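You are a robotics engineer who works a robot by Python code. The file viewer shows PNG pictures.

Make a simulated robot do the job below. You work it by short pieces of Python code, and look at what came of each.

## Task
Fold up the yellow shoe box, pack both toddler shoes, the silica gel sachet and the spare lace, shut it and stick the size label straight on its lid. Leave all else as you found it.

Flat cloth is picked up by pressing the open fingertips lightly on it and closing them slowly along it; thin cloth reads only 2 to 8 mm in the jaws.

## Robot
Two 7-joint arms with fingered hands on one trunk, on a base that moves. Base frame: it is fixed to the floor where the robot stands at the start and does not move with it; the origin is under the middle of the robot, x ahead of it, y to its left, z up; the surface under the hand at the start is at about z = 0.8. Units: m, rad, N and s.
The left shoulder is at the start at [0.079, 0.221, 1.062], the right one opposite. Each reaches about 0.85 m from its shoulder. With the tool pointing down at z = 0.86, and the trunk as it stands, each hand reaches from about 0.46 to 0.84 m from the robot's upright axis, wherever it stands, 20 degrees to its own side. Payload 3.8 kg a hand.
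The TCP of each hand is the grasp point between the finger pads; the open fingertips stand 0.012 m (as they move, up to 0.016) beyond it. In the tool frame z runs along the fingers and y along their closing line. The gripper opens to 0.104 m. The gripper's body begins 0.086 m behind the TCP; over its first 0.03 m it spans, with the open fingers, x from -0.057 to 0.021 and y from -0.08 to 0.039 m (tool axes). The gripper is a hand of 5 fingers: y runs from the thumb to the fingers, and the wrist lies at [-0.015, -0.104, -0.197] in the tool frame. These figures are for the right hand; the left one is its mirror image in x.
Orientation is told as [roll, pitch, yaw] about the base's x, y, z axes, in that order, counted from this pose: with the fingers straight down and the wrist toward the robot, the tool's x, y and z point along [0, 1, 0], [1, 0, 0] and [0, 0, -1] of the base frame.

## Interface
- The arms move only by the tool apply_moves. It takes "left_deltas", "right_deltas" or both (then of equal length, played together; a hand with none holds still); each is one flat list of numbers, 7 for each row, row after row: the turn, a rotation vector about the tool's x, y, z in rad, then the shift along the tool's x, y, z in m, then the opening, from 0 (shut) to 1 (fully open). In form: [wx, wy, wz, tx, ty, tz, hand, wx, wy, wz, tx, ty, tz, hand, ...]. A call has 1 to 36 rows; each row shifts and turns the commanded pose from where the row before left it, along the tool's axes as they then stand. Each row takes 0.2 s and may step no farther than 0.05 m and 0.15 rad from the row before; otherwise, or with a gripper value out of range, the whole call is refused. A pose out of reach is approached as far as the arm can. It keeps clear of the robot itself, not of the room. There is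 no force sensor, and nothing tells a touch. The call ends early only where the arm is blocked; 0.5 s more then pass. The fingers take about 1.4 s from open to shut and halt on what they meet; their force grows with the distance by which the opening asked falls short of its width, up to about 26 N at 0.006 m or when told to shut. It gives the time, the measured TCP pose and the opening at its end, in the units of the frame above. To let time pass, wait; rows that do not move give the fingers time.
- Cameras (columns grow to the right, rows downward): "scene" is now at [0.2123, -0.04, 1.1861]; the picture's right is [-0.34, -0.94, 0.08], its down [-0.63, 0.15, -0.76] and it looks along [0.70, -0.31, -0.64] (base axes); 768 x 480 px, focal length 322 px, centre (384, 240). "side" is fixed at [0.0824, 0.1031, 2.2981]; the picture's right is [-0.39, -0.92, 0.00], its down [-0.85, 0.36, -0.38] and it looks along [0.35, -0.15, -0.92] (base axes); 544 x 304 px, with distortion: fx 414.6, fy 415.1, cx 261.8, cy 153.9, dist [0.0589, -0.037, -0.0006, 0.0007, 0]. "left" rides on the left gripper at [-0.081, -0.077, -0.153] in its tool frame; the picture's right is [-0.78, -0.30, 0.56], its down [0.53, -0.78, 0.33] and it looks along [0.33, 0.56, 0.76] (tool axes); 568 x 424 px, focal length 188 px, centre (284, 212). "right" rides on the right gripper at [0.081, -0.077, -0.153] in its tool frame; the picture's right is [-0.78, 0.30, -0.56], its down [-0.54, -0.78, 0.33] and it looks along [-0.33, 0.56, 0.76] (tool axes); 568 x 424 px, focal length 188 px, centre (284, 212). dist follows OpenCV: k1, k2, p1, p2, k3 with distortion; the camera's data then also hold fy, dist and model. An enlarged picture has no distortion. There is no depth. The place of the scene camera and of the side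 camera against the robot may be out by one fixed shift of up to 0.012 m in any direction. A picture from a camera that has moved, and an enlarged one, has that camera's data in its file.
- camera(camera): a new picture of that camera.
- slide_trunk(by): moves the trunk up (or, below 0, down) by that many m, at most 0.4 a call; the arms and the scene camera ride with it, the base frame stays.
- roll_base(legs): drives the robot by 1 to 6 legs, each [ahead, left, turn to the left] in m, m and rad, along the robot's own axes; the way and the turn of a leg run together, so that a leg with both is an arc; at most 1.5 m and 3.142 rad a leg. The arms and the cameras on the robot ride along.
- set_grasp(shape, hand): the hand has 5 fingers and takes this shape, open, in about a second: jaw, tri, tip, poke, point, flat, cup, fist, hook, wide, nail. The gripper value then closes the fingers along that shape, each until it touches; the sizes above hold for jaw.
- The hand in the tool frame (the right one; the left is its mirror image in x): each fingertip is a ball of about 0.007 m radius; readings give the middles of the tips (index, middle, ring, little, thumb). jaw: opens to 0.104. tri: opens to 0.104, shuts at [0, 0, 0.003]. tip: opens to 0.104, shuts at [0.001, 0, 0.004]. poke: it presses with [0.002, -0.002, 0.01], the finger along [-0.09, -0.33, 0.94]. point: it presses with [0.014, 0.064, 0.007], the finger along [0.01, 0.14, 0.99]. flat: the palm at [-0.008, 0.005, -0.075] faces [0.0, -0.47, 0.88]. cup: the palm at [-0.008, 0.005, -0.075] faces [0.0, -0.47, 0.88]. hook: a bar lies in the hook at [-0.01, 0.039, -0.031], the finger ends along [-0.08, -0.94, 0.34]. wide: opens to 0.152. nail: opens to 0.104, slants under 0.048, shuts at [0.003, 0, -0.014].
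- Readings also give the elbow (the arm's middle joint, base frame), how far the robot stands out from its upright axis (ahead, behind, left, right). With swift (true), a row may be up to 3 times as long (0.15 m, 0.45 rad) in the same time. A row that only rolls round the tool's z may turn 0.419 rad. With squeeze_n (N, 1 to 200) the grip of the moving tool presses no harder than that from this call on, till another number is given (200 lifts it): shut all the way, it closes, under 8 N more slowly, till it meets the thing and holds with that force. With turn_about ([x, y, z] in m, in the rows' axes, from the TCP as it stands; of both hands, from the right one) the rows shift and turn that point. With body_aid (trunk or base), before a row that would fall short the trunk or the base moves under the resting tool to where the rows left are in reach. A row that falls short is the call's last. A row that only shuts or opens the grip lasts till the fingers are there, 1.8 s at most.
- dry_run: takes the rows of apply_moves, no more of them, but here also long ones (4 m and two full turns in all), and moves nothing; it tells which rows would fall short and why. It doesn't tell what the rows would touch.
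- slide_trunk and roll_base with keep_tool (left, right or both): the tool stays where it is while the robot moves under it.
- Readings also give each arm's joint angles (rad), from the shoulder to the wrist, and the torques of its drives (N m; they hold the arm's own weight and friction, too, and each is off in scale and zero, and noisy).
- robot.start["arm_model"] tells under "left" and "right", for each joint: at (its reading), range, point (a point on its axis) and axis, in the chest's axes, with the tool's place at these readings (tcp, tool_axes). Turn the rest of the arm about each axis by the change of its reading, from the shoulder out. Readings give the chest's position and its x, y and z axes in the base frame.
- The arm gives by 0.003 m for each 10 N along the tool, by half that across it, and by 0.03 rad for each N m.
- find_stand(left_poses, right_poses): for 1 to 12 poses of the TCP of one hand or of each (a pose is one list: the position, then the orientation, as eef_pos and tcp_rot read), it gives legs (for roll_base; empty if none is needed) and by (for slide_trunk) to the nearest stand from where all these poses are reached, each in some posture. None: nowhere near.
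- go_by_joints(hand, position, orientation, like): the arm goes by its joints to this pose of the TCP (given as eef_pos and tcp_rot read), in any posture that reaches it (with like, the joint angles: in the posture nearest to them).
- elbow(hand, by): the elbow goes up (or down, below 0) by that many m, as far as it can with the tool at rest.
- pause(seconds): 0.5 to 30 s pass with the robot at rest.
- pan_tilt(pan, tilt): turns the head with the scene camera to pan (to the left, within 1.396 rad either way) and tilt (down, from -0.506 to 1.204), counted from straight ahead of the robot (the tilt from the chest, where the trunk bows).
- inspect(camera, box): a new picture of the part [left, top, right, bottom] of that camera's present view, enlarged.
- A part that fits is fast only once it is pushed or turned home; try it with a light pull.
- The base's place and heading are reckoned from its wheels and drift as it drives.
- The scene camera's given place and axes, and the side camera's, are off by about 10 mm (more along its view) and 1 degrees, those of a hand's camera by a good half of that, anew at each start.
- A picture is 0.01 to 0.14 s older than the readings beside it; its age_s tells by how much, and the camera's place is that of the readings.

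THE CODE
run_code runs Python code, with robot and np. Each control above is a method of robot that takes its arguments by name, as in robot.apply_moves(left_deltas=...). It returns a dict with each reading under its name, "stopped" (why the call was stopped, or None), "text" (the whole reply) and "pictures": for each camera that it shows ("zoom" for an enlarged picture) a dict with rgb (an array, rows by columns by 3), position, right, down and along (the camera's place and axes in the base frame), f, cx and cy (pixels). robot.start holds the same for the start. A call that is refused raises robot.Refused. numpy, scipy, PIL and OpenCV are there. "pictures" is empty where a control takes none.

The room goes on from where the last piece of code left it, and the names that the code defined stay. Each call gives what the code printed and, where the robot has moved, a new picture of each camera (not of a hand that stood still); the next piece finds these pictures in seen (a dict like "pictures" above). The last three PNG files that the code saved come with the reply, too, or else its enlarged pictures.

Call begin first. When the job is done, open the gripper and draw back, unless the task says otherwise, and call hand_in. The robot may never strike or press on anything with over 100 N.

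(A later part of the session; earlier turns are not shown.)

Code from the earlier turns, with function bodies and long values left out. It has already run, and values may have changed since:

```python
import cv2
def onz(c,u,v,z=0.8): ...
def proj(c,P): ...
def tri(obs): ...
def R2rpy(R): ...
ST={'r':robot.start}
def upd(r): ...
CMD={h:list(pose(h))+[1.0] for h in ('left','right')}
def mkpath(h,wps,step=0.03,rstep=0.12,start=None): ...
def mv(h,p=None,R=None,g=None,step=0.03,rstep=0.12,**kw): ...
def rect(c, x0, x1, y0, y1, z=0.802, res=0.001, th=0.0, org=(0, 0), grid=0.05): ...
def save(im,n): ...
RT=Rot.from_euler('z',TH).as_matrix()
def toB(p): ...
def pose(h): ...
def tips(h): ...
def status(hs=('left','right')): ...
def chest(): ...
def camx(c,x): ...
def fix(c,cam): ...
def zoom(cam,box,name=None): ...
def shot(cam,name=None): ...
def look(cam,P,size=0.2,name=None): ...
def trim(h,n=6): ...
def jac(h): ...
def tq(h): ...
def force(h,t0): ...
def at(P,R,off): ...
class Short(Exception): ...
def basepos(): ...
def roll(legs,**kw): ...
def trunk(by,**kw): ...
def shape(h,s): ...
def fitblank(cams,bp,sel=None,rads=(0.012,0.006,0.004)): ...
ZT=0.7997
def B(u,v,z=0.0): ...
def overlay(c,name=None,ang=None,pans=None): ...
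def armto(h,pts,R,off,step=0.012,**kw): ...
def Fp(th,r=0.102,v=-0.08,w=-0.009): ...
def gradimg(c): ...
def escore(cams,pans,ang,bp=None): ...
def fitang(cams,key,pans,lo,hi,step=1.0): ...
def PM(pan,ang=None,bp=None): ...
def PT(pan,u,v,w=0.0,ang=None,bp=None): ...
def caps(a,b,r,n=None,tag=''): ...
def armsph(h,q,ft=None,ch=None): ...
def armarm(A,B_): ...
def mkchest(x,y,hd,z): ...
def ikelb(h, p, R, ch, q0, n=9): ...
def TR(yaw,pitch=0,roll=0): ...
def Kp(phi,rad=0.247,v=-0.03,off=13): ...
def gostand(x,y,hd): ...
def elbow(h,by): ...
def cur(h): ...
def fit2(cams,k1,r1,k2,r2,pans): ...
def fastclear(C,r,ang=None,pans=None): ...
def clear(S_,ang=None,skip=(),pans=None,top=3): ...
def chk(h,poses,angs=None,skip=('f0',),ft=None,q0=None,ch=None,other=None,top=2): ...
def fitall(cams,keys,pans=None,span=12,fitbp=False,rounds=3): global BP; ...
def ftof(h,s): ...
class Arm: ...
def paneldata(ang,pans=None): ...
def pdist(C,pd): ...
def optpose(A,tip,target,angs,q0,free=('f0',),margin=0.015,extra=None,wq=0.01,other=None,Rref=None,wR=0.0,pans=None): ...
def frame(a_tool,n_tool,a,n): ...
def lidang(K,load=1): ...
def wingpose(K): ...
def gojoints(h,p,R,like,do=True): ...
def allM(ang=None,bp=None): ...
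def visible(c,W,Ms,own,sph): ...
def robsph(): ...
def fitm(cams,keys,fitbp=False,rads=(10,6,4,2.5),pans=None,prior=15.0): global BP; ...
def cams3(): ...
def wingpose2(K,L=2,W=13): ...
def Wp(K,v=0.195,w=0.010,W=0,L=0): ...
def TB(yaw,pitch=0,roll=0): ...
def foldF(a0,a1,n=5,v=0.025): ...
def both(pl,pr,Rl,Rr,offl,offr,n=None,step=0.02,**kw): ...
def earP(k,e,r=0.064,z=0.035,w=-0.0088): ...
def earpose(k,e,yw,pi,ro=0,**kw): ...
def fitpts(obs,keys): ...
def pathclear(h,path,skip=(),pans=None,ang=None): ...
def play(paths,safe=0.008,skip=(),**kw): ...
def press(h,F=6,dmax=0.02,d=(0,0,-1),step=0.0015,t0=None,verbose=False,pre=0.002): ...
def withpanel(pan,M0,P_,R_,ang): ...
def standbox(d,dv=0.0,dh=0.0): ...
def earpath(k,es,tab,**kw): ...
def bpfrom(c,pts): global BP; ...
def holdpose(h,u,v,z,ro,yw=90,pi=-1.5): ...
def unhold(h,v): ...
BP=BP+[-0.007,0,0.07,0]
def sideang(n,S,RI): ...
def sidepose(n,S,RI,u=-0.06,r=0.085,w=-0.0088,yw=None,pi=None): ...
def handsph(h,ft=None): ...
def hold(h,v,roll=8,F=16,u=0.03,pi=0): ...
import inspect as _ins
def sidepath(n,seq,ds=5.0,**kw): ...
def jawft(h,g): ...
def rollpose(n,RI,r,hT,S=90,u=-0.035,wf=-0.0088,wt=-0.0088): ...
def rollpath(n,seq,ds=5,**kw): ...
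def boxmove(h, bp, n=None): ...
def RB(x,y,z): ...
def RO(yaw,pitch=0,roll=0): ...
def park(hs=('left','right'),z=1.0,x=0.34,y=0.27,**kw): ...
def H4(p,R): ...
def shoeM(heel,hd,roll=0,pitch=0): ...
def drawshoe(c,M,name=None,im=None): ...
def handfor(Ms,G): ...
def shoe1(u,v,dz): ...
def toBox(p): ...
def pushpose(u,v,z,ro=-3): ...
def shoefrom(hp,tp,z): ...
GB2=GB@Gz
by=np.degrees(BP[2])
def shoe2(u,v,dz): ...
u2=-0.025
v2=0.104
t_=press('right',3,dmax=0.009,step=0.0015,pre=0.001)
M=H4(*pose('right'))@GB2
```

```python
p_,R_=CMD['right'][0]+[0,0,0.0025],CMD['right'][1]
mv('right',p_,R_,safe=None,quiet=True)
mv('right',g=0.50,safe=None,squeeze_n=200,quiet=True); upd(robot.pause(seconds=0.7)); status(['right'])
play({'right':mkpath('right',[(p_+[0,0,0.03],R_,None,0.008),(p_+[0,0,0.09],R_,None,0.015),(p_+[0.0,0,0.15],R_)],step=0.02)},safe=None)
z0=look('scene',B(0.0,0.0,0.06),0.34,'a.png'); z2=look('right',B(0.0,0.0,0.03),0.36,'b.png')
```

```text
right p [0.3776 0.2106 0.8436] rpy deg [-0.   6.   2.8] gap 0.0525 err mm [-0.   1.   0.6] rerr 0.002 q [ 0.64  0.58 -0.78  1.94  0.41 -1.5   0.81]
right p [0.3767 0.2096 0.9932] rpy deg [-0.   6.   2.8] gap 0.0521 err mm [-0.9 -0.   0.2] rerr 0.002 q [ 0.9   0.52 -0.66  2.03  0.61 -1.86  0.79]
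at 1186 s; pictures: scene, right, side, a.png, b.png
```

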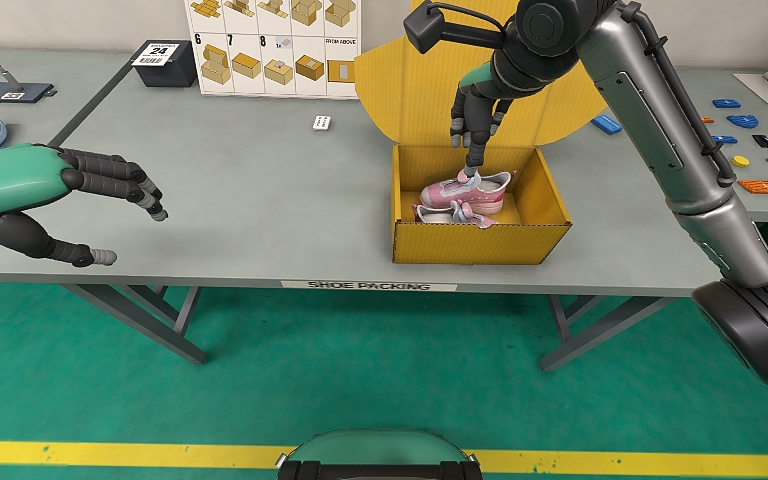

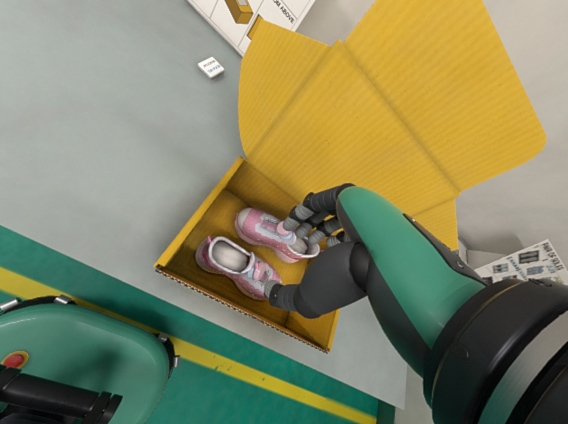

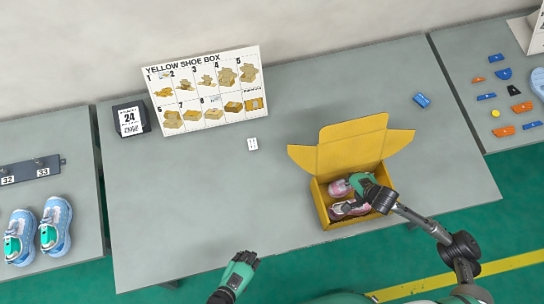

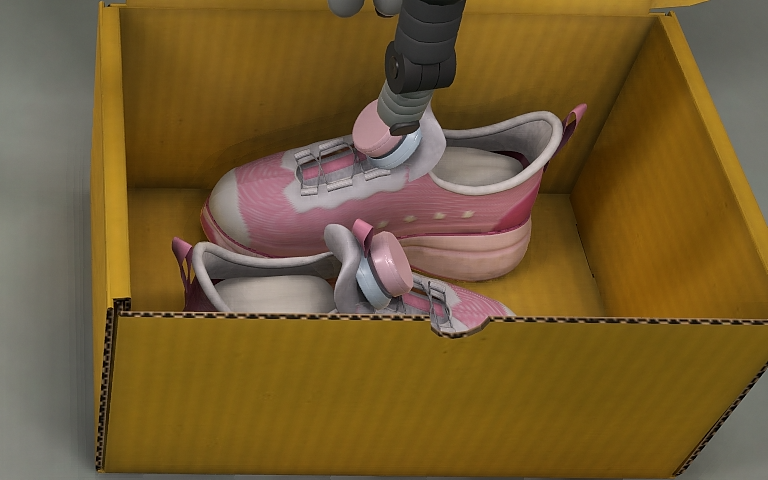

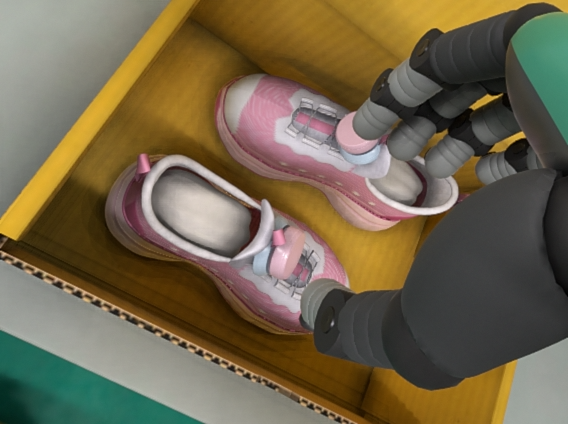

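```python
h2=tri([(z0,180,238),(z2,143,156)]); t2=tri([(z0,362,221),(z2,278,234)]); print(toBox(h2[0]),toBox(t2[0]),h2[1],t2[1])
im=rect(z2,-0.10,0.10,-0.135,0.135,z=ZT+0.018,res=0.0004,th=BP[2],org=BP[:2],grid=0.02); save(im,'c.png')
zs=look('scene',[0.71,0.44,0.805],0.12,'a.png'); zr=look('right',[0.71,0.44,0.805],0.12,'b.png')
```

```text
[-0.029   0.0964  0.0919] [-0.03    0.0247  0.1053] [0.0005399718163688183, 0.0005399718163688586] [0.0006892543610306334, 0.0006892543610306774]
at 1186 s; pictures: c.png, a.png, b.png
```

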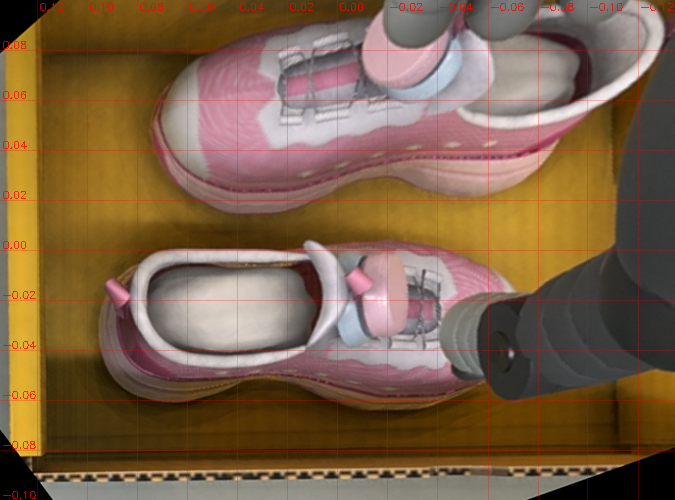

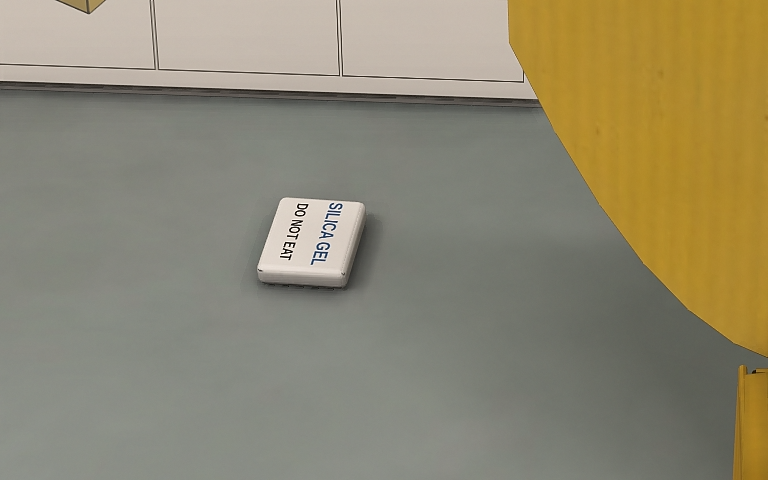

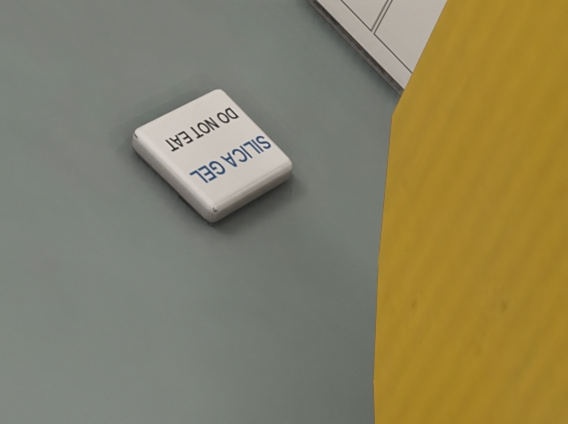

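```python
cs_=[tri([(zs,)+a,(zr,)+b]) for a,b in [((259,270),(136,134)),((344,274),(215,210)),((364,203),(291,163)),((280,199),(219,90))]]
for c in cs_: print(c)
Q=np.array([c[0] for c in cs_]); print(Q.mean(0),np.linalg.norm(Q[0]-Q[1]),np.linalg.norm(Q[1]-Q[2]))
save(rect(zs,0.66,0.77,0.40,0.51,z=Q[:,2].mean(),res=0.00025,grid=0.01),'a.png')
park(['right'])
zl=look('scene',[0.73,-0.25,0.805],0.16,'b.png')
```

```text
(array([0.6902, 0.49  , 0.8033]), [0.0006346991401294471, 0.0006346991401295365])
(array([0.6864, 0.4554, 0.8053]), [0.0005018831880951036, 0.0005018831880949721])
(array([0.7303, 0.4518, 0.808 ]), [0.0006375716571167021, 0.0006375716571167587])
(array([0.739 , 0.488 , 0.8028]), [0.000965537844615187, 0.0009655378446150405])
[0.7115 0.4713 0.8049] 0.03485821048884977 0.04410000421872647
right p [0.2325 0.0464 1.0011] rpy deg [  0.1 -20.1  45.5] gap 0.0521 err mm [1.1 0.  1.1] rerr 0.002 q [-0.42  0.67  0.78  2.45  1.59 -1.29 -0.54]
at 1188 s; pictures: scene, right, side, a.png, b.png
```

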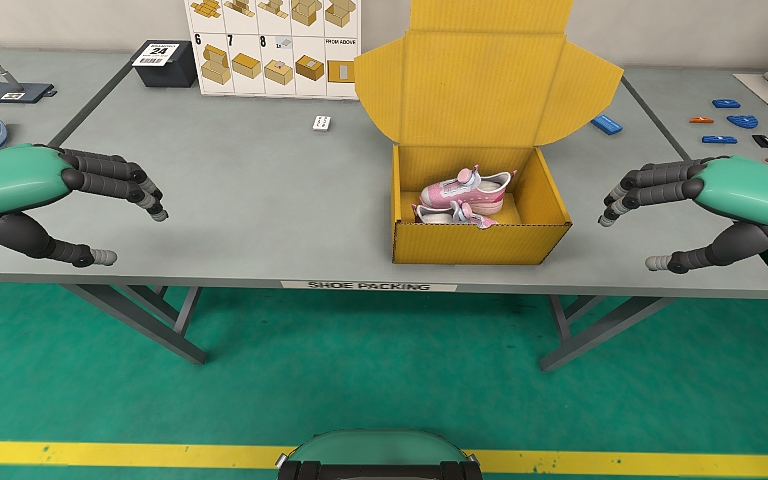

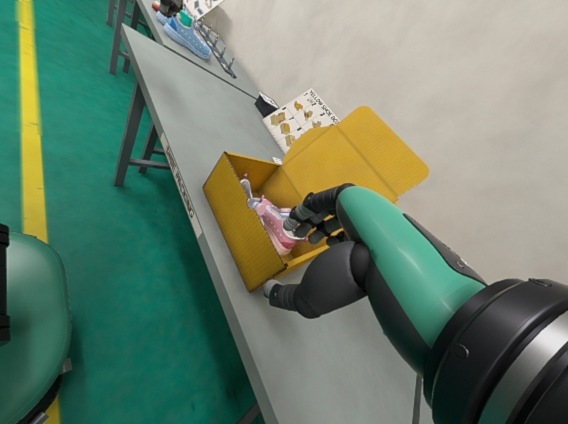

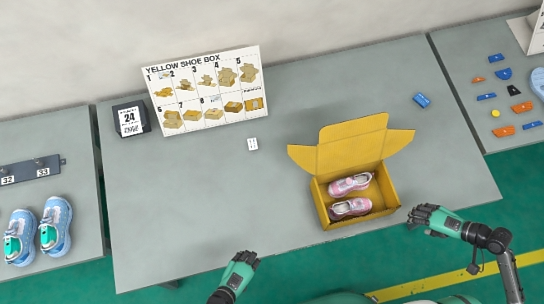

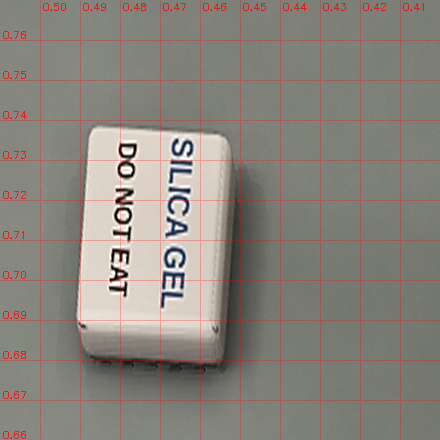

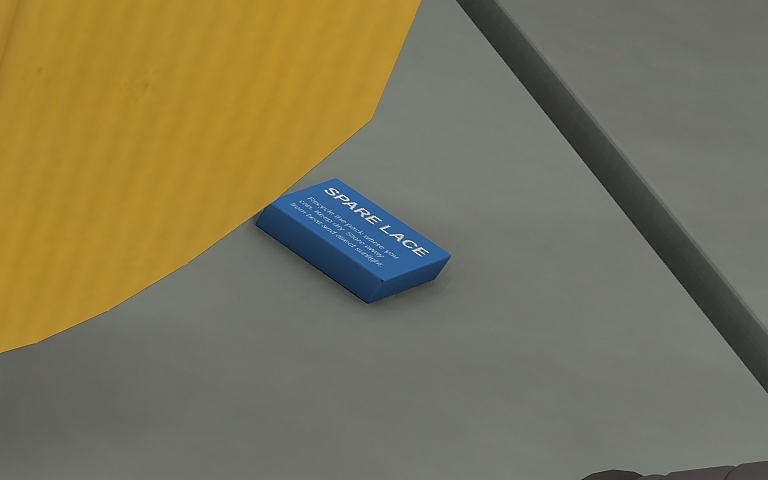

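```python
def fstand(**kw):
    a={}
    for h,ps in kw.items(): a[h+'_poses']=[[float(x) for x in np.r_[toB(p),R2rpy(RT@R)]] for p,R in ps]
    r=robot.find_stand(**a); print(r['text'][:600]); return r
pS=np.array([0.708,0.471,0.81]); RS=TR(-93.5,0)
fstand(left=[(pS,RS),(pS+[0,0,0.1],RS)])
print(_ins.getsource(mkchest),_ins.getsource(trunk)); print(chest()); print({k:v for k,v in robot.start.items() if 'chest' in k or 'stands' in k or 'trunk' in k})
print([k for k in ST['r'] if 'chest' in k])
for x in (0.0,0.04,0.08):
    chk('left',[(pS,RS)],ch=mkchest(x,0.36,0,1.19),q0=[0.8,0.5,-0.6,1.3,1.4,-1.2,-0.9])
```

```text
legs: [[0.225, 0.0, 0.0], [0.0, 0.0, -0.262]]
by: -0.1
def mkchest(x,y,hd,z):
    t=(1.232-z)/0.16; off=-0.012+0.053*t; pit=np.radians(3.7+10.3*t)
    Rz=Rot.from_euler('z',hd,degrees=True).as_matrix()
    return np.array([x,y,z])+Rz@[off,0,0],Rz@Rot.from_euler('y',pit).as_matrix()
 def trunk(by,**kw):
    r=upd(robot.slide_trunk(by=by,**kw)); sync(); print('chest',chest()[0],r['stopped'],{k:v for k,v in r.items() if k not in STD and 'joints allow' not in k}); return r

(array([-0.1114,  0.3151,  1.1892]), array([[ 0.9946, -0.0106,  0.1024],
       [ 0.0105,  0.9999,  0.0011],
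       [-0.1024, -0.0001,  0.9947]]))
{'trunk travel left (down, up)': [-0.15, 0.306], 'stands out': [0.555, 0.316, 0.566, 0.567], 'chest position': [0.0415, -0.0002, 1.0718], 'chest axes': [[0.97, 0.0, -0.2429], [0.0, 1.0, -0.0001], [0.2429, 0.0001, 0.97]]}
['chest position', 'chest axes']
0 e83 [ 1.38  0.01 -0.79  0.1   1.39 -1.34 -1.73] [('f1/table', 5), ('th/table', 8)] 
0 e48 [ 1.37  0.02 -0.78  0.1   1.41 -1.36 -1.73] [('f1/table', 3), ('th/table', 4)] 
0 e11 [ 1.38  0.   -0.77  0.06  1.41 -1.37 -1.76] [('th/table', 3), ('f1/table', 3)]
at 1188 s; pictures: scene, side
```

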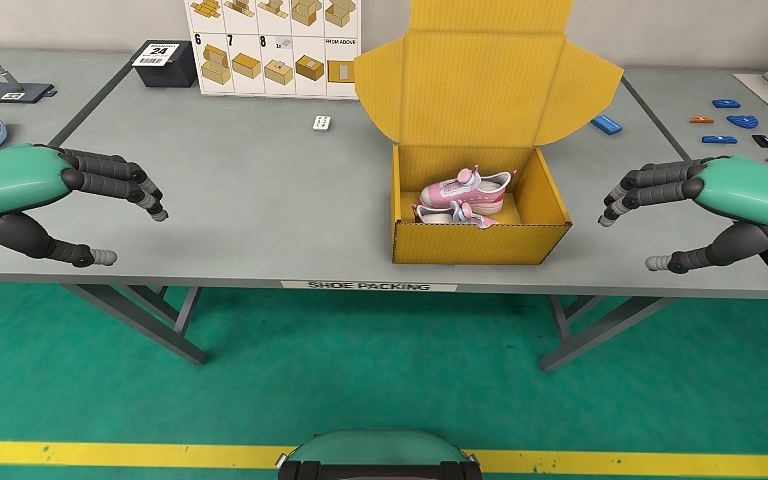

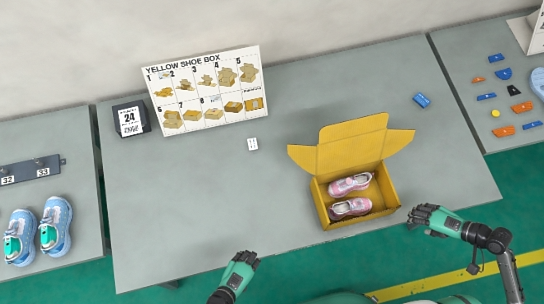

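```python
gostand(-0.20,0.36,0)
play({h:mkpath(h,[(RB(0.36,s*0.24,0.98),RO(-s*105,0,-s*20))],step=0.025) for h,s in (('left',1),('right',-1))})
cl=shot('left'); cr=shot('right')
def drawgrid(c,name):
    im=np.ascontiguousarray(c['rgb']).copy(); im=cv2.resize(im,None,fx=2,fy=2,interpolation=cv2.INTER_CUBIC)
    for x,col in ((0.0,(255,255,255)),(0.1,(255,0,0)),(0.2,(0,0,255)),(0.3,(255,255,0))):
        P=np.array([RB(x,0,z) for z in np.linspace(0.0,1.2,13)]); ok=(P-c['position'])@c['along']>0.05; uv=(proj(c,P[ok])*2).astype(np.int32); cv2.polylines(im,[uv],False,col,1)
        for q,z in zip(uv,P[ok,2]): cv2.putText(im,'%.1f'%z,(int(q[0]),int(q[1])),0,0.4,col,1)
    save(im,name)
drawgrid(cl,'a.png'); drawgrid(cr,'b.png')
```

```text
base [-0.2013  0.3626  0.0121] None
left p [0.1549 0.6074 0.9811] rpy deg [ -20.     0.  -104.3] gap 0.0507 err mm [-0.9  0.4  1.1] rerr 0.001 q [-0.72  2.17  0.55  1.78  2.64 -1.35 -1.42]
right p [0.1617 0.1265 0.9799] rpy deg [ 20.2   0.  105.7] gap 0.0521 err mm [ 0.2 -0.4 -0.1] rerr 0.003 q [ 0.85  0.96 -0.59  1.78  1.94 -1.92 -0.92]
at 1193 s; pictures: scene, right, left, side, a.png, b.png
```

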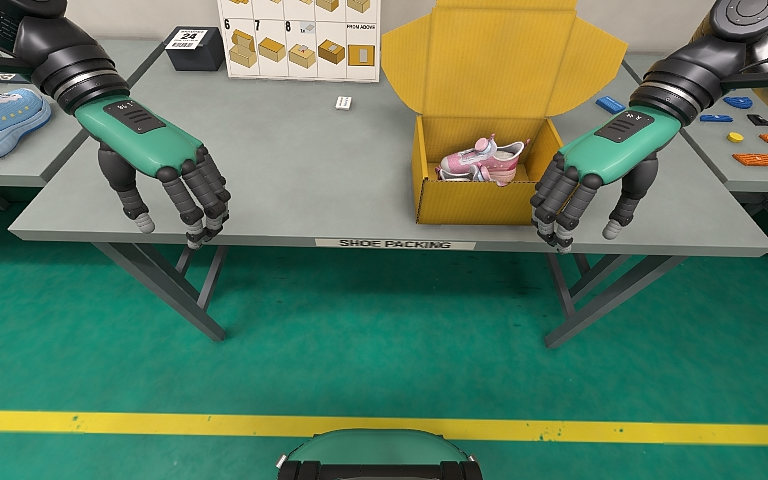

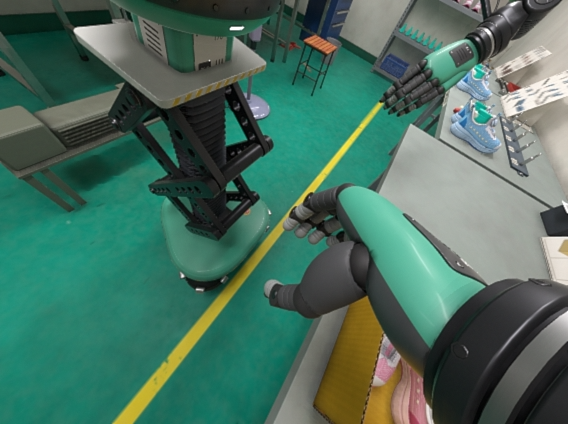

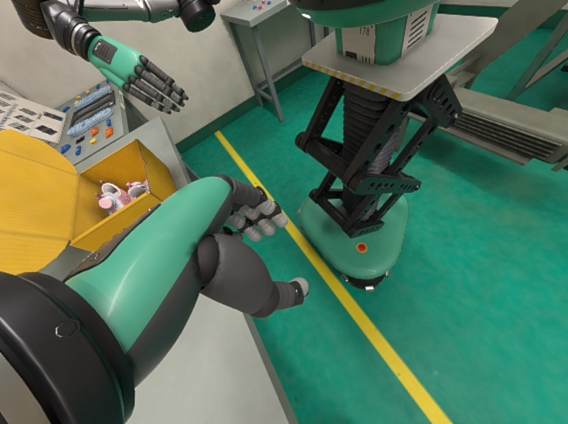

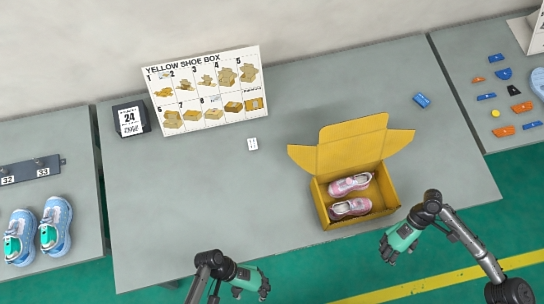

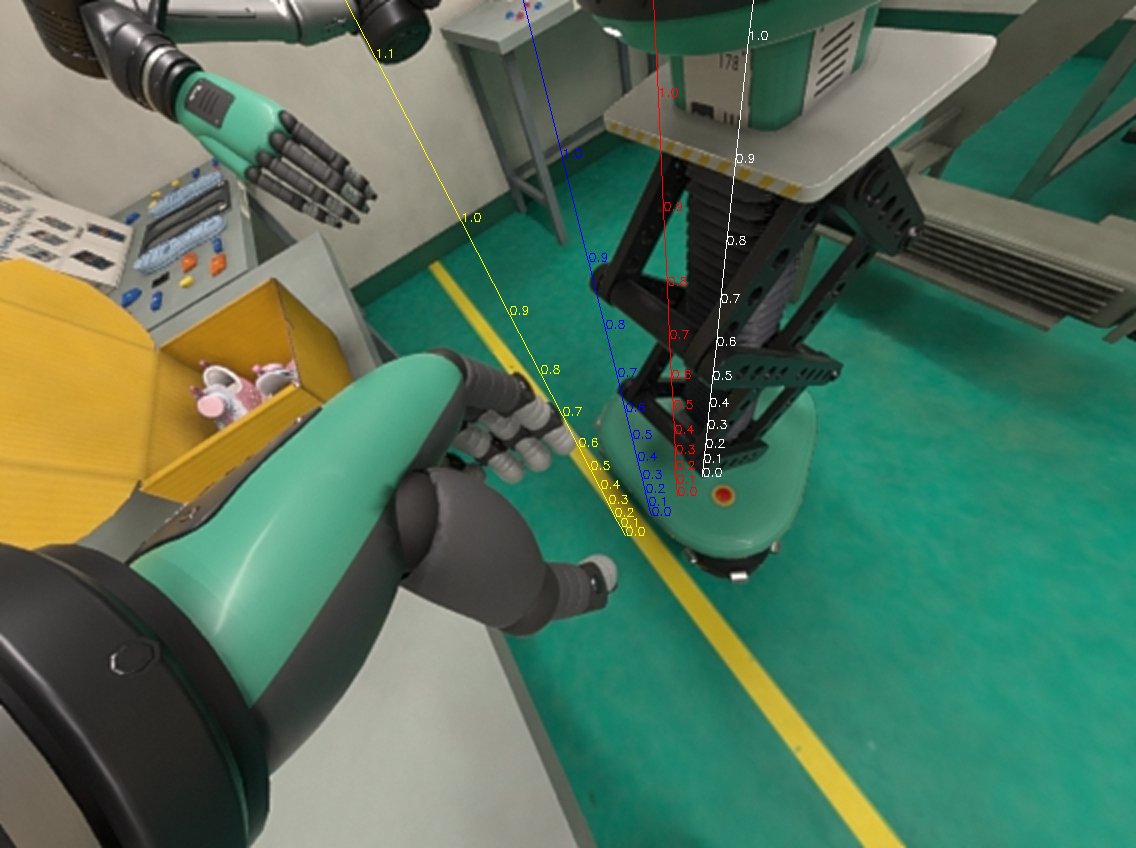

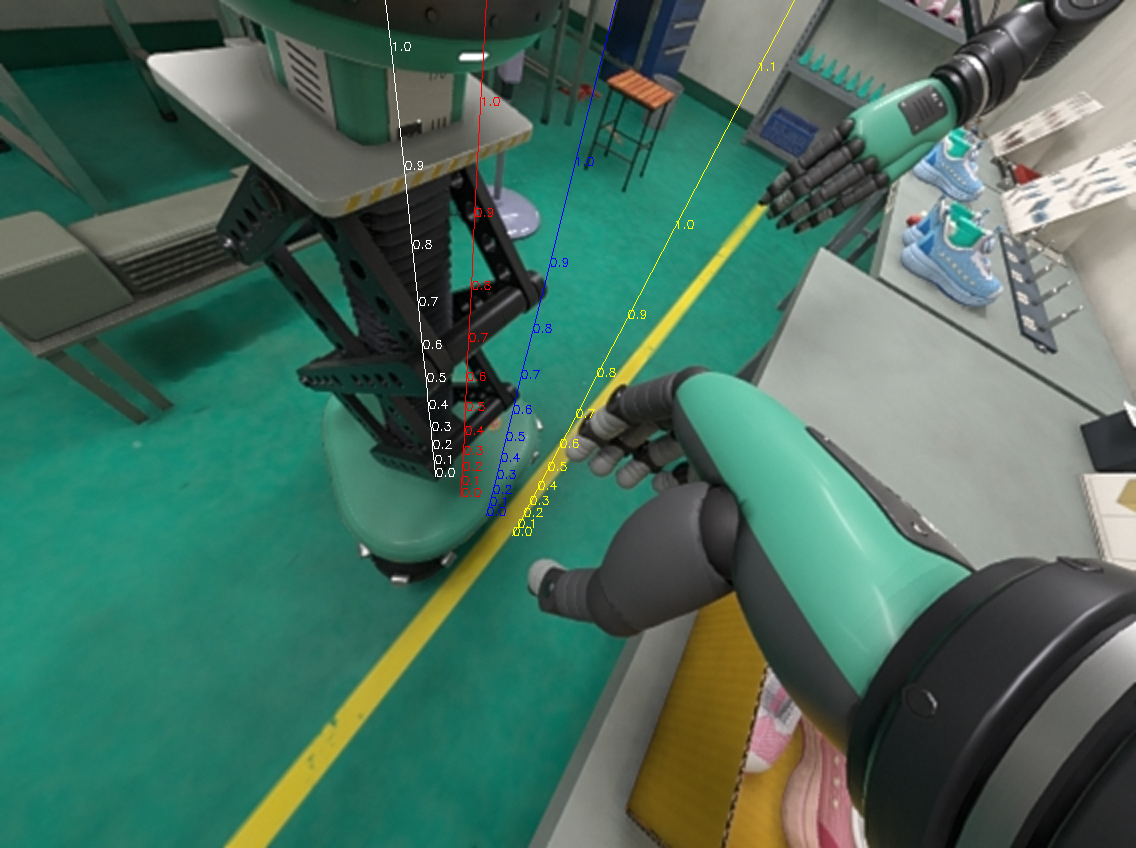

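```python
def toRB(p):
    b=basepos(); c,s=np.cos(b[2]),np.sin(b[2]); d=np.array(p)[:2]-b[:2]; return np.array([c*d[0]+s*d[1],-s*d[0]+c*d[1],p[2]])
for n,a,b in [('platL',(812,197),(530,128)),('platR',(607,122),(330,212)),('kneeL',(712,358),(538,285)),('kneeR',(600,280),(432,365)),('led',(612,31),(473,57))]:
    p,e=tri([(cl,a[0]/2,a[1]/2),(cr,b[0]/2,b[1]/2)]); print(n,toRB(p),e)
print(toRB(onz(shot('scene'),380,430,0.2)))
gojoints('left',RB(0.42,0.22,1.0),RO(-45,-10),[0.5,0.8,-0.4,2.1,1.1,-1.3,-0.3])
park(['right'])
```

```text
platL [0.0657 0.1375 0.9412] [0.0010545825733654958, 0.001054582573365238]
platR [ 0.0658 -0.1397  0.939 ] [0.0029058376641433905, 0.0029058376641432383]
kneeL [0.1328 0.1103 0.7729] [0.00405134045141994, 0.0040513404514198464]
kneeR [ 0.1354 -0.1096  0.7736] [0.00024312005872066962, 0.0002431200587206321]
led [ 0.1168 -0.0324  1.0432] [0.0018047571698809432, 0.0018047571698811115]
[ 0.2331 -0.0081  0.2   ]
target q [ 0.1   1.06  0.16  2.29  1.4  -1.2  -0.18] 6.403920795745745e-05
   0.2 [0.1473 0.6538 0.9777] ('w6/table', 324) ('upper/upper', 332)
   0.5 [0.1502 0.6728 0.9636] ('f2/F', 347) ('upper/upper', 332)
   0.8 [0.1832 0.6355 0.9681] ('f0/F', 317) ('upper/upper', 332)
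worst ('f3/table', 209)
left p [0.2181 0.5881 0.9998] rpy deg [ -0.2  -9.8 -44.3] gap 0.0507 err mm [ 2.   0.5 -0.2] rerr 0.005 q [ 0.1   1.07  0.16  2.28  1.41 -1.19 -0.18]
None
right p [0.1401 0.0964 1.0024] rpy deg [  0.1 -19.9  45.4] gap 0.0521 err mm [-1.9 -0.2  2.4] rerr 0.005 q [ 1.02  2.14 -1.21  2.48  2.62 -0.39 -1.18]
at 1199 s; pictures: scene, right, left, side
```

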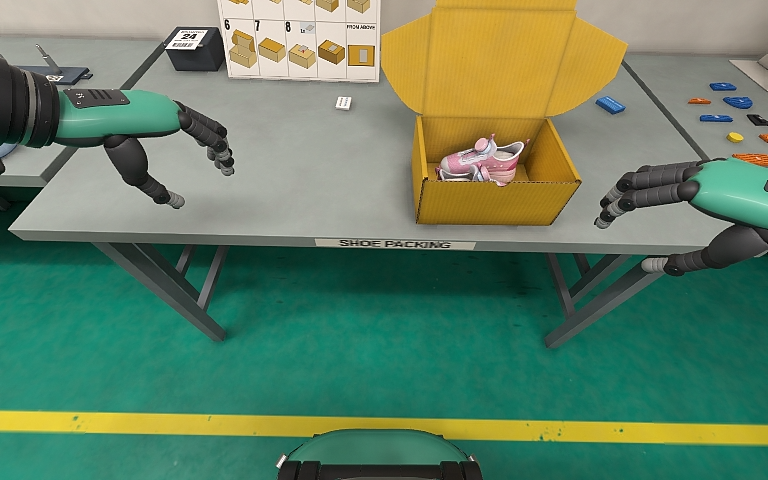

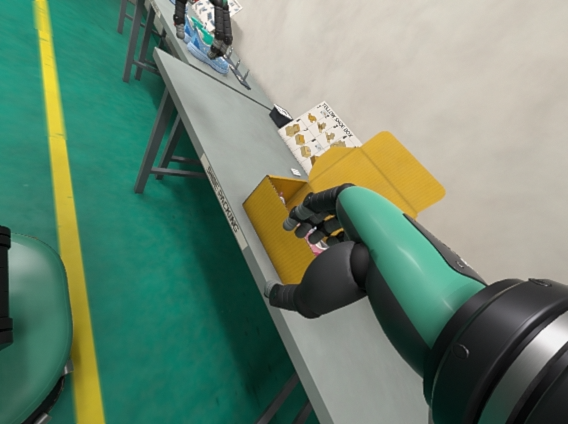

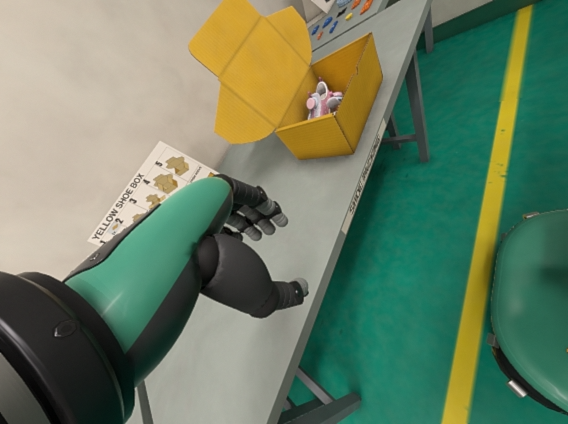

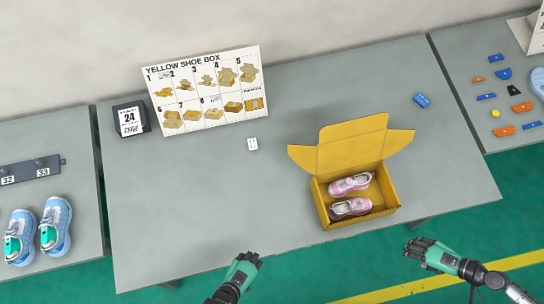

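```python
gojoints('right',RB(0.34,-0.27,1.0),RO(45,-20),[-0.4,0.67,0.78,2.45,1.59,-1.29,-0.54])
for x in (0.0,0.04):
  for z in (1.12,1.07):
    for hd,y in ((0,0.36),(-12,0.36)):
      for yw in (-93.5,-3.5):
        print(x,z,hd,yw,end=' '); chk('left',[(pS,TR(yw,0))],ch=mkchest(x,y,hd,z),q0=[0.8,0.5,-0.6,1.3,1.4,-1.2,-0.9] if yw<-50 else [0.8,0.4,-0.7,1.4,0.3,-1.3,0.6],skip=('f0','f1','f2','th'))
```

```text
target q [-0.42  0.66  0.76  2.47  1.58 -1.29 -0.54] 0.0002965116016766354
   0.2 [0.1175 0.1963 0.998 ] ('f3/F', 171) ('f2/f0', 327)
   0.5 [0.1006 0.2705 1.0264] ('f3/F', 212) ('f3/f0', 259)
   0.8 [0.1421 0.2162 1.0412] ('f2/F', 190) ('f0/f0', 304)
worst ('f2/F', 153)
right p [0.1428 0.0967 0.9994] rpy deg [ -0.  -20.1  45.6] gap 0.0521 err mm [ 0.8  0.1 -0.6] rerr 0.003 q [-0.48  0.71  0.79  2.47  1.61 -1.22 -0.53]
None
0.0 1.12 0 -93.5 0 e48 [ 1.56  0.02 -0.77  0.1   1.38 -1.45 -1.67] [('f3/table', 15), ('th0/table', 43)] 
0.0 1.12 0 -3.5 0 e0 [ 1.11  0.22 -0.67  1.11  0.39 -1.21  0.44] [('cam/Wl', 10), ('f3/table', 13)] 
0.0 1.12 -12 -93.5 0 e6 [ 1.53  0.27 -0.68  0.13  1.37 -1.49 -1.68] [('f3/table', 14), ('th0/table', 40)] 
0.0 1.12 -12 -3.5 0 e0 [ 0.92  0.52 -0.53  1.41  0.44 -1.29  0.52] [('cam/Wl', 10), ('f3/table', 13)] 
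0.0 1.07 0 -93.5 0 e27 [ 1.59  0.12 -0.74  0.36  1.37 -1.55 -1.5 ] [('f3/table', 13), ('th0/table', 40)] 
0.0 1.07 0 -3.5 0 e0 [ 1.18  0.25 -0.63  1.27  0.41 -1.36  0.45] [('cam/Wl', 10), ('f3/table', 13)] 
0.0 1.07 -12 -93.5 0 e0 [ 1.45  0.45 -0.64  0.64  1.4  -1.6  -1.4 ] [('f3/table', 13), ('th0/table', 39)] 
0.0 1.07 -12 -3.5 0 e0 [ 1.    0.55 -0.48  1.54  0.47 -1.44  0.52] [('cam/Wl', 10), ('f3/table', 13)] 
0.04 1.12 0 -93.5 0 e12 [ 1.57  0.01 -0.75  0.06  1.39 -1.46 -1.69] [('f3/table', 17), ('th0/table', 43)] 
0.04 1.12 0 -3.5 0 e0 [ 0.99  0.3  -0.67  1.36  0.38 -1.3   0.51] [('cam/Wl', 10), ('f3/table', 13)] 
0.04 1.12 -12 -93.5 0 e0 [ 1.21  0.52 -0.63  0.84  1.43 -1.53 -1.35] [('f3/table', 13), ('th0/table', 39)] 
0.04 1.12 -12 -3.5 0 e0 [ 0.81  0.59 -0.51  1.61  0.43 -1.35  0.6 ] [('cam/Wl', 10), ('f3/table', 13)] 
0.04 1.07 0 -93.5 0 e0 [ 1.5   0.19 -0.73  0.57  1.39 -1.58 -1.4 ] [('f3/table', 13), ('th0/table', 39)] 
0.04 1.07 0 -3.5 0 e0 [ 1.08  0.32 -0.63  1.5   0.4  -1.45  0.51] [('cam/Wl', 10), ('elbow/table', 13)] 
0.04 1.07 -12 -93.5 0 e0 [ 1.25  0.59 -0.58  1.04  1.45 -1.61 -1.21] [('f3/table', 13), ('th0/table', 39)] 
0.04 1.07 -12 -3.5 0 e0 [ 0.9   0.61 -0.46  1.73  0.47 -1.5   0.59] [('elbow/table', 5), ('cam/Wl', 10)]
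at 1203 s; pictures: scene, side
```

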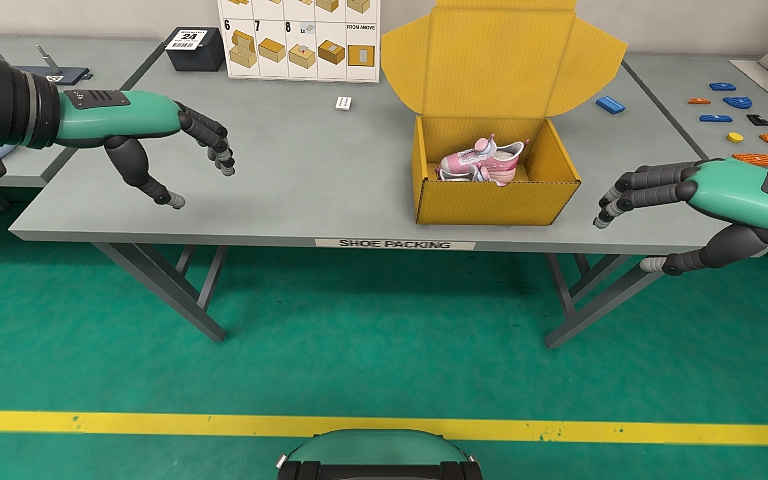

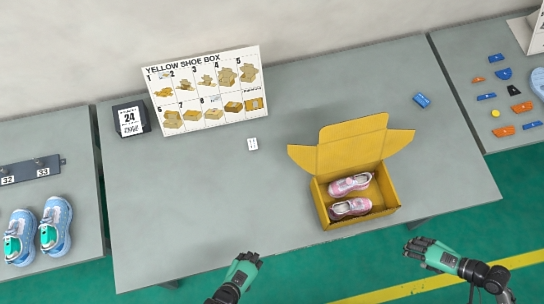

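```python
park(['right'],z=1.09,x=0.27,y=0.40)
shape('left','nail'); mv('left',g=0.46,quiet=True)
play({'left':mkpath('left',[(RB(0.47,0.25,1.02),RO(-70,0))])})
trunk(-0.07)
gostand(0.02,0.37,-12); status()
print(clear(cur('left')),clear(cur('right')))
cs=cams3(); fitm(cs,['F','K','L','Wl'],True,rads=(16,10,6,4,2.5))
zs=look('scene',[0.71,0.47,0.805],0.12,'a.png'); zl=look('left',[0.71,0.47,0.805],0.14,'b.png')
```

```text
right p [ 0.0742 -0.0347  1.0896] rpy deg [ -0.2 -20.1  45.5] gap 0.0521 err mm [ 0.7 -0.5 -0.4] rerr 0.005 q [-0.42  0.72  1.31  2.21  2.   -1.68 -0.64]
left p [0.2652 0.6189 1.0211] rpy deg [ -0.2  -0.2 -69.5] gap 0.0478 err mm [-0.6  0.8  1.1] rerr 0.006 q [ 0.78  0.96 -0.32  1.81  1.62 -1.59 -0.67]
chest [-0.1769  0.3593  1.1148] None {}
base [ 0.022   0.3666 -0.2119] None
left p [0.5309 0.5177 0.9502] rpy deg [ -0.1  -0.1 -82. ] gap 0.0478 err mm [0. 0. 0.] rerr 0.0 q [ 0.77  0.97 -0.21  1.9   1.62 -1.62 -0.62]
right p [ 0.2011 -0.0762  1.0208] rpy deg [  0.  -20.   33.2] gap 0.0521 err mm [0. 0. 0.] rerr 0.0 q [-0.1   0.65  1.31  2.24  1.96 -1.91 -0.56]
[('f0/Wl', 83), ('elbow/table', 109), ('f1/Wl', 109)] [('f0/Sr', 164), ('f0/Rr', 166), ('f0/F', 167)]
{'F': '88.0±0.1', 'K': '89.6±0.1', 'L': '-16.2±0.2', 'Wl': '-41.4±0.3'} BP [0.4039 0.1753 0.0086] n 2108 med 0.35
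at 1215 s; pictures: scene, right, left, side, a.png, b.png
```

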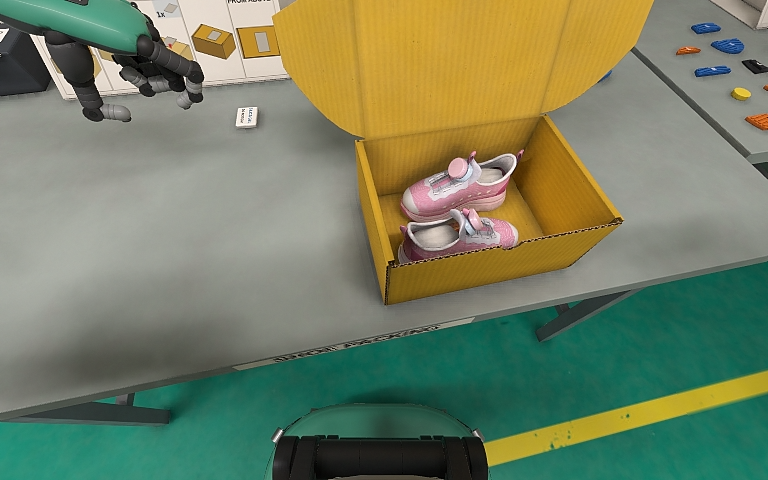

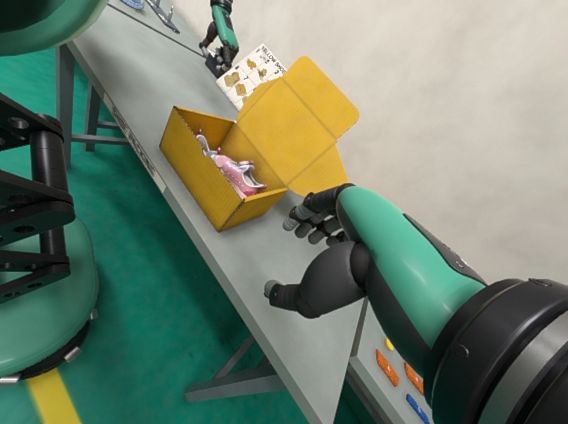

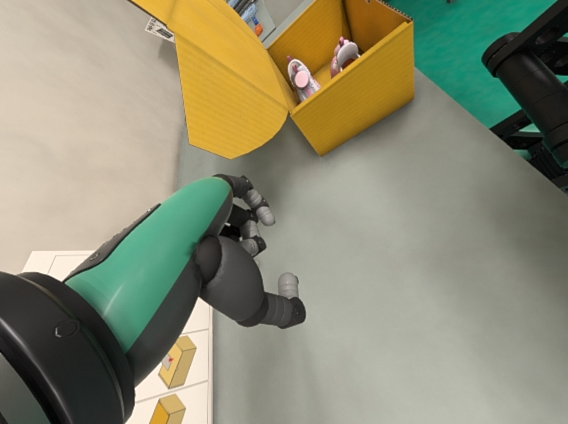

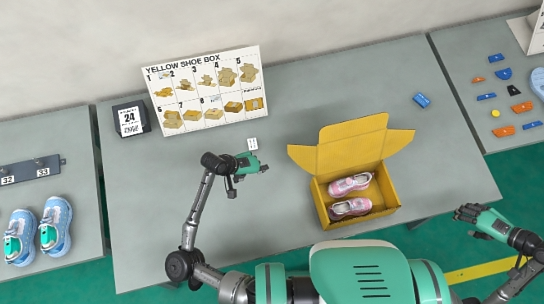

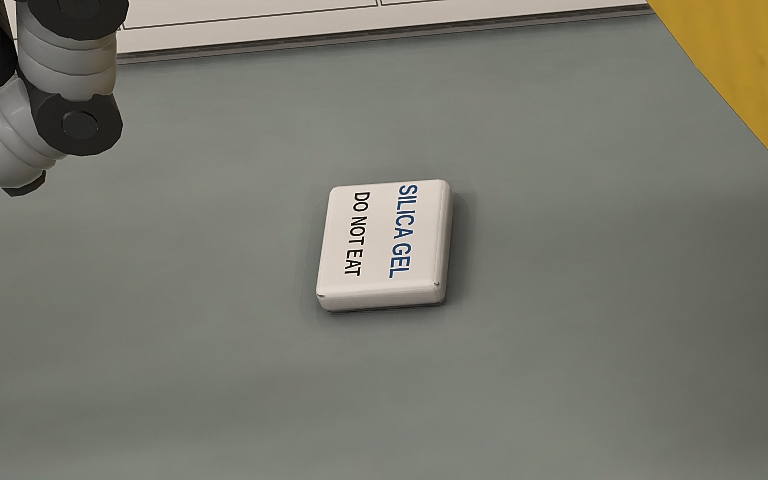

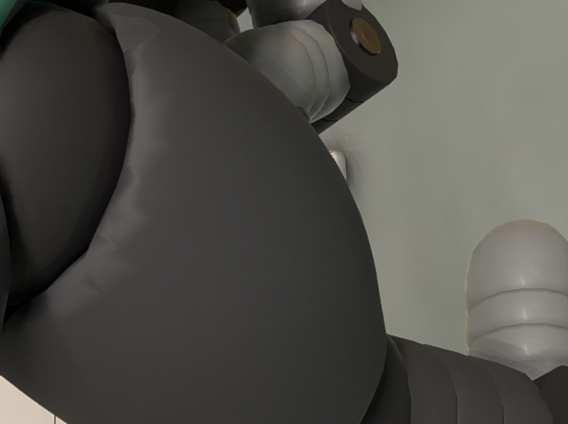

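```python
Q=np.array([onz(zs,u,v,ZT+0.008) for u,v in [(317,296),(443,285),(451,180),(329,186)]]); print(Q,Q.mean(0))
d=(Q[2]+Q[3]-Q[0]-Q[1]); hS=np.degrees(np.arctan2(d[1],d[0])); print(hS)
fn=np.array(ST['r']['left_fingertips']); print(fn)
midn=(fn[0]+fn[4])/2; RS=TR(hS-90,0,10); cS=Q.mean(0)
print(np.round(np.degrees(R2rpy(RS))),RS[:,2])
path=mkpath('left',[(at(cS+[-0.03,0.01,0.09],RS,midn),RS),(at(cS+[0,0,0.035],RS,midn),RS)],step=0.02)
print(pathclear('left',path,())); chk('left',[(x[0],x[1]) for x in path[::3]]+[(at(cS,RS,midn),RS)])
```

```text
[[0.6853 0.4887 0.8077]
 [0.6835 0.4529 0.8077]
 [0.7315 0.4501 0.8077]
 [0.7352 0.4863 0.8077]] [0.7089 0.4695 0.8077]
-3.095404964739261
[[-0.0006  0.0307 -0.0153]
 [ 0.0087 -0.0041 -0.0469]
 [ 0.0251 -0.0075 -0.0553]
 [ 0.0369 -0.0083 -0.062 ]
 [-0.0012 -0.0315 -0.014 ]]
[ 10.   0. -93.] [ 0.1734 -0.0094 -0.9848]
((np.float64(0.036307780507242045), np.str_('th'), 12), [75, 66, 60, 58, 59, 65, 73, 84, 91, 77, 63, 50, 36])
0 e0 [ 0.81  0.94 -0.25  1.85  1.59 -1.62 -0.68] [('f1/Wl', 103), ('elbow/table', 106)] 
1 e0 [ 0.93  0.82 -0.37  1.65  1.49 -1.6  -0.86] [('palm/Wl', 90), ('f1/Wl', 92)] 
2 e0 [ 1.04  0.71 -0.45  1.41  1.42 -1.57 -1.05] [('palm/Wl', 88), ('f1/Wl', 97)] 
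3 e0 [ 1.13  0.6  -0.51  1.17  1.37 -1.51 -1.24] [('th/table', 74), ('f1/table', 96)] 
4 e0 [ 1.16  0.52 -0.54  0.97  1.33 -1.44 -1.36] [('th/table', 32), ('f1/table', 55)] 
5 e0 [ 1.13  0.5  -0.55  0.92  1.33 -1.39 -1.42] [('th/table', -3), ('f1/table', 20)]
at 1215 s; pictures: none, as the robot has not moved
```

```python
play({'left':path})
zs=look('scene',cS+[0,0,0.02],0.14,'a.png'); zl=look('left',cS+[0,0,0.015],0.14,'b.png')
print(tips('left')[[0,4]])
```

```text
left p [0.7141 0.4678 0.8276] rpy deg [ 10.    0.1 -93. ] gap 0.0478 err mm [ 1.8 -1.1 -0.8] rerr 0.003 q [ 1.16  0.51 -0.53  0.97  1.32 -1.45 -1.36]
[[0.7092 0.4373 0.8425]
 [0.7121 0.4994 0.8412]]
at 1218 s; pictures: scene, left, side, a.png, b.png
```

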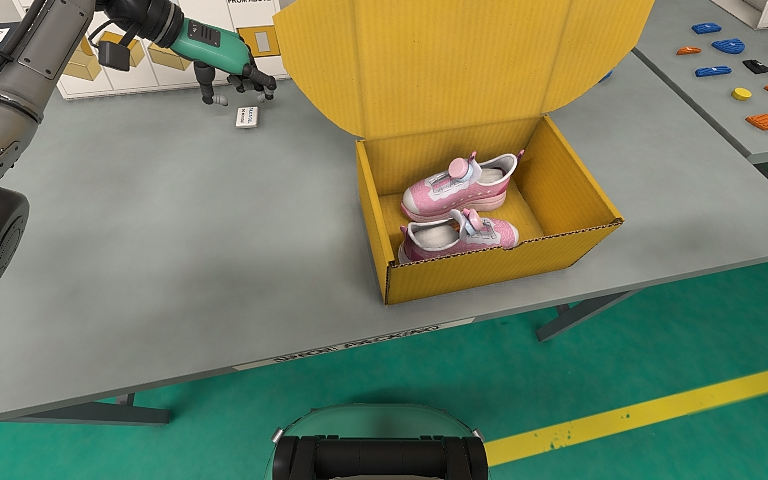

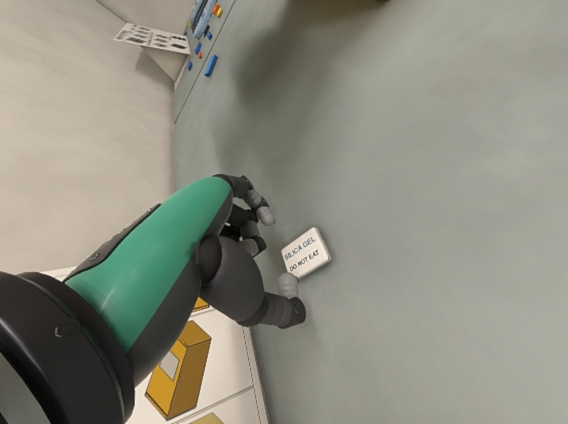

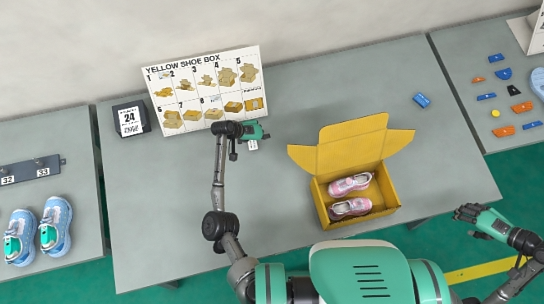

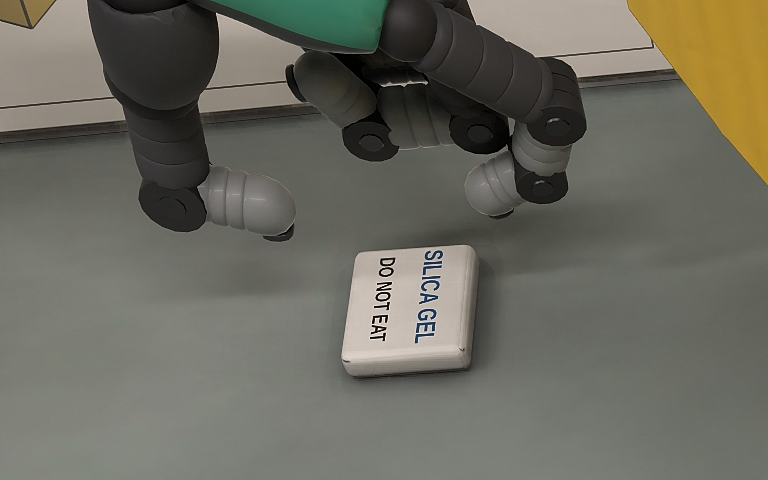

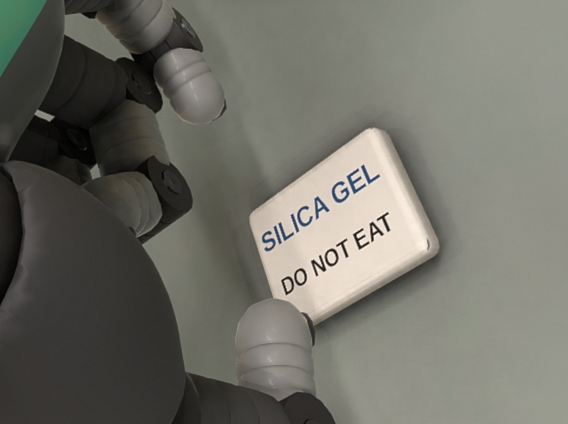

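```python
Q2=np.array([onz(zl,u,v,ZT+0.008) for u,v in [(373,126),(438,246),(248,213)]]); c2=(Q2[1]+Q2[2])/2; print(Q2,c2)
cS2=(cS+c2)/2; 
play({'left':mkpath('left',[(at(cS2+[0,0,0.006],RS,midn),RS)],step=0.008)},safe=None)
t_=press('left',2.0,dmax=0.009,step=0.0015,pre=0.001,verbose=True); print(tips('left')[[0,4]])
look('scene',cS+[0,0,0.01],0.14,'a.png');
```

```text
[[0.6836 0.4574 0.8077]
 [0.6838 0.4921 0.8077]
 [0.7312 0.4531 0.8077]] [0.7075 0.4726 0.8077]
left p [0.7111 0.4703 0.7987] rpy deg [ 10.1   0.1 -93. ] gap 0.0478 err mm [-0.5 -0.2 -0.7] rerr 0.004 q [ 1.13  0.5  -0.53  0.94  1.32 -1.41 -1.41]
0.0015 [ 1.5 -1.  -0.2] [ 0.  -0.1  0.1]
0.003 [1.9 0.5 1.3] [ 0.2  0.  -0. ]
0.0045 [ 2.2 -0.3  0.3] [ 0.4 -0.3  0.7]
0.006 [ 0.9 -0.2  1.9] [ 1.  -0.8  2.5]
press left s 0.006 p [0.7125 0.4703 0.7943] err [ 0.9 -0.2  1.9] f [ 1.  -0.8  2.5]
[[0.7081 0.4402 0.8083]
 [0.7104 0.502  0.8078]]
at 1222 s; pictures: scene, left, side, a.png
```

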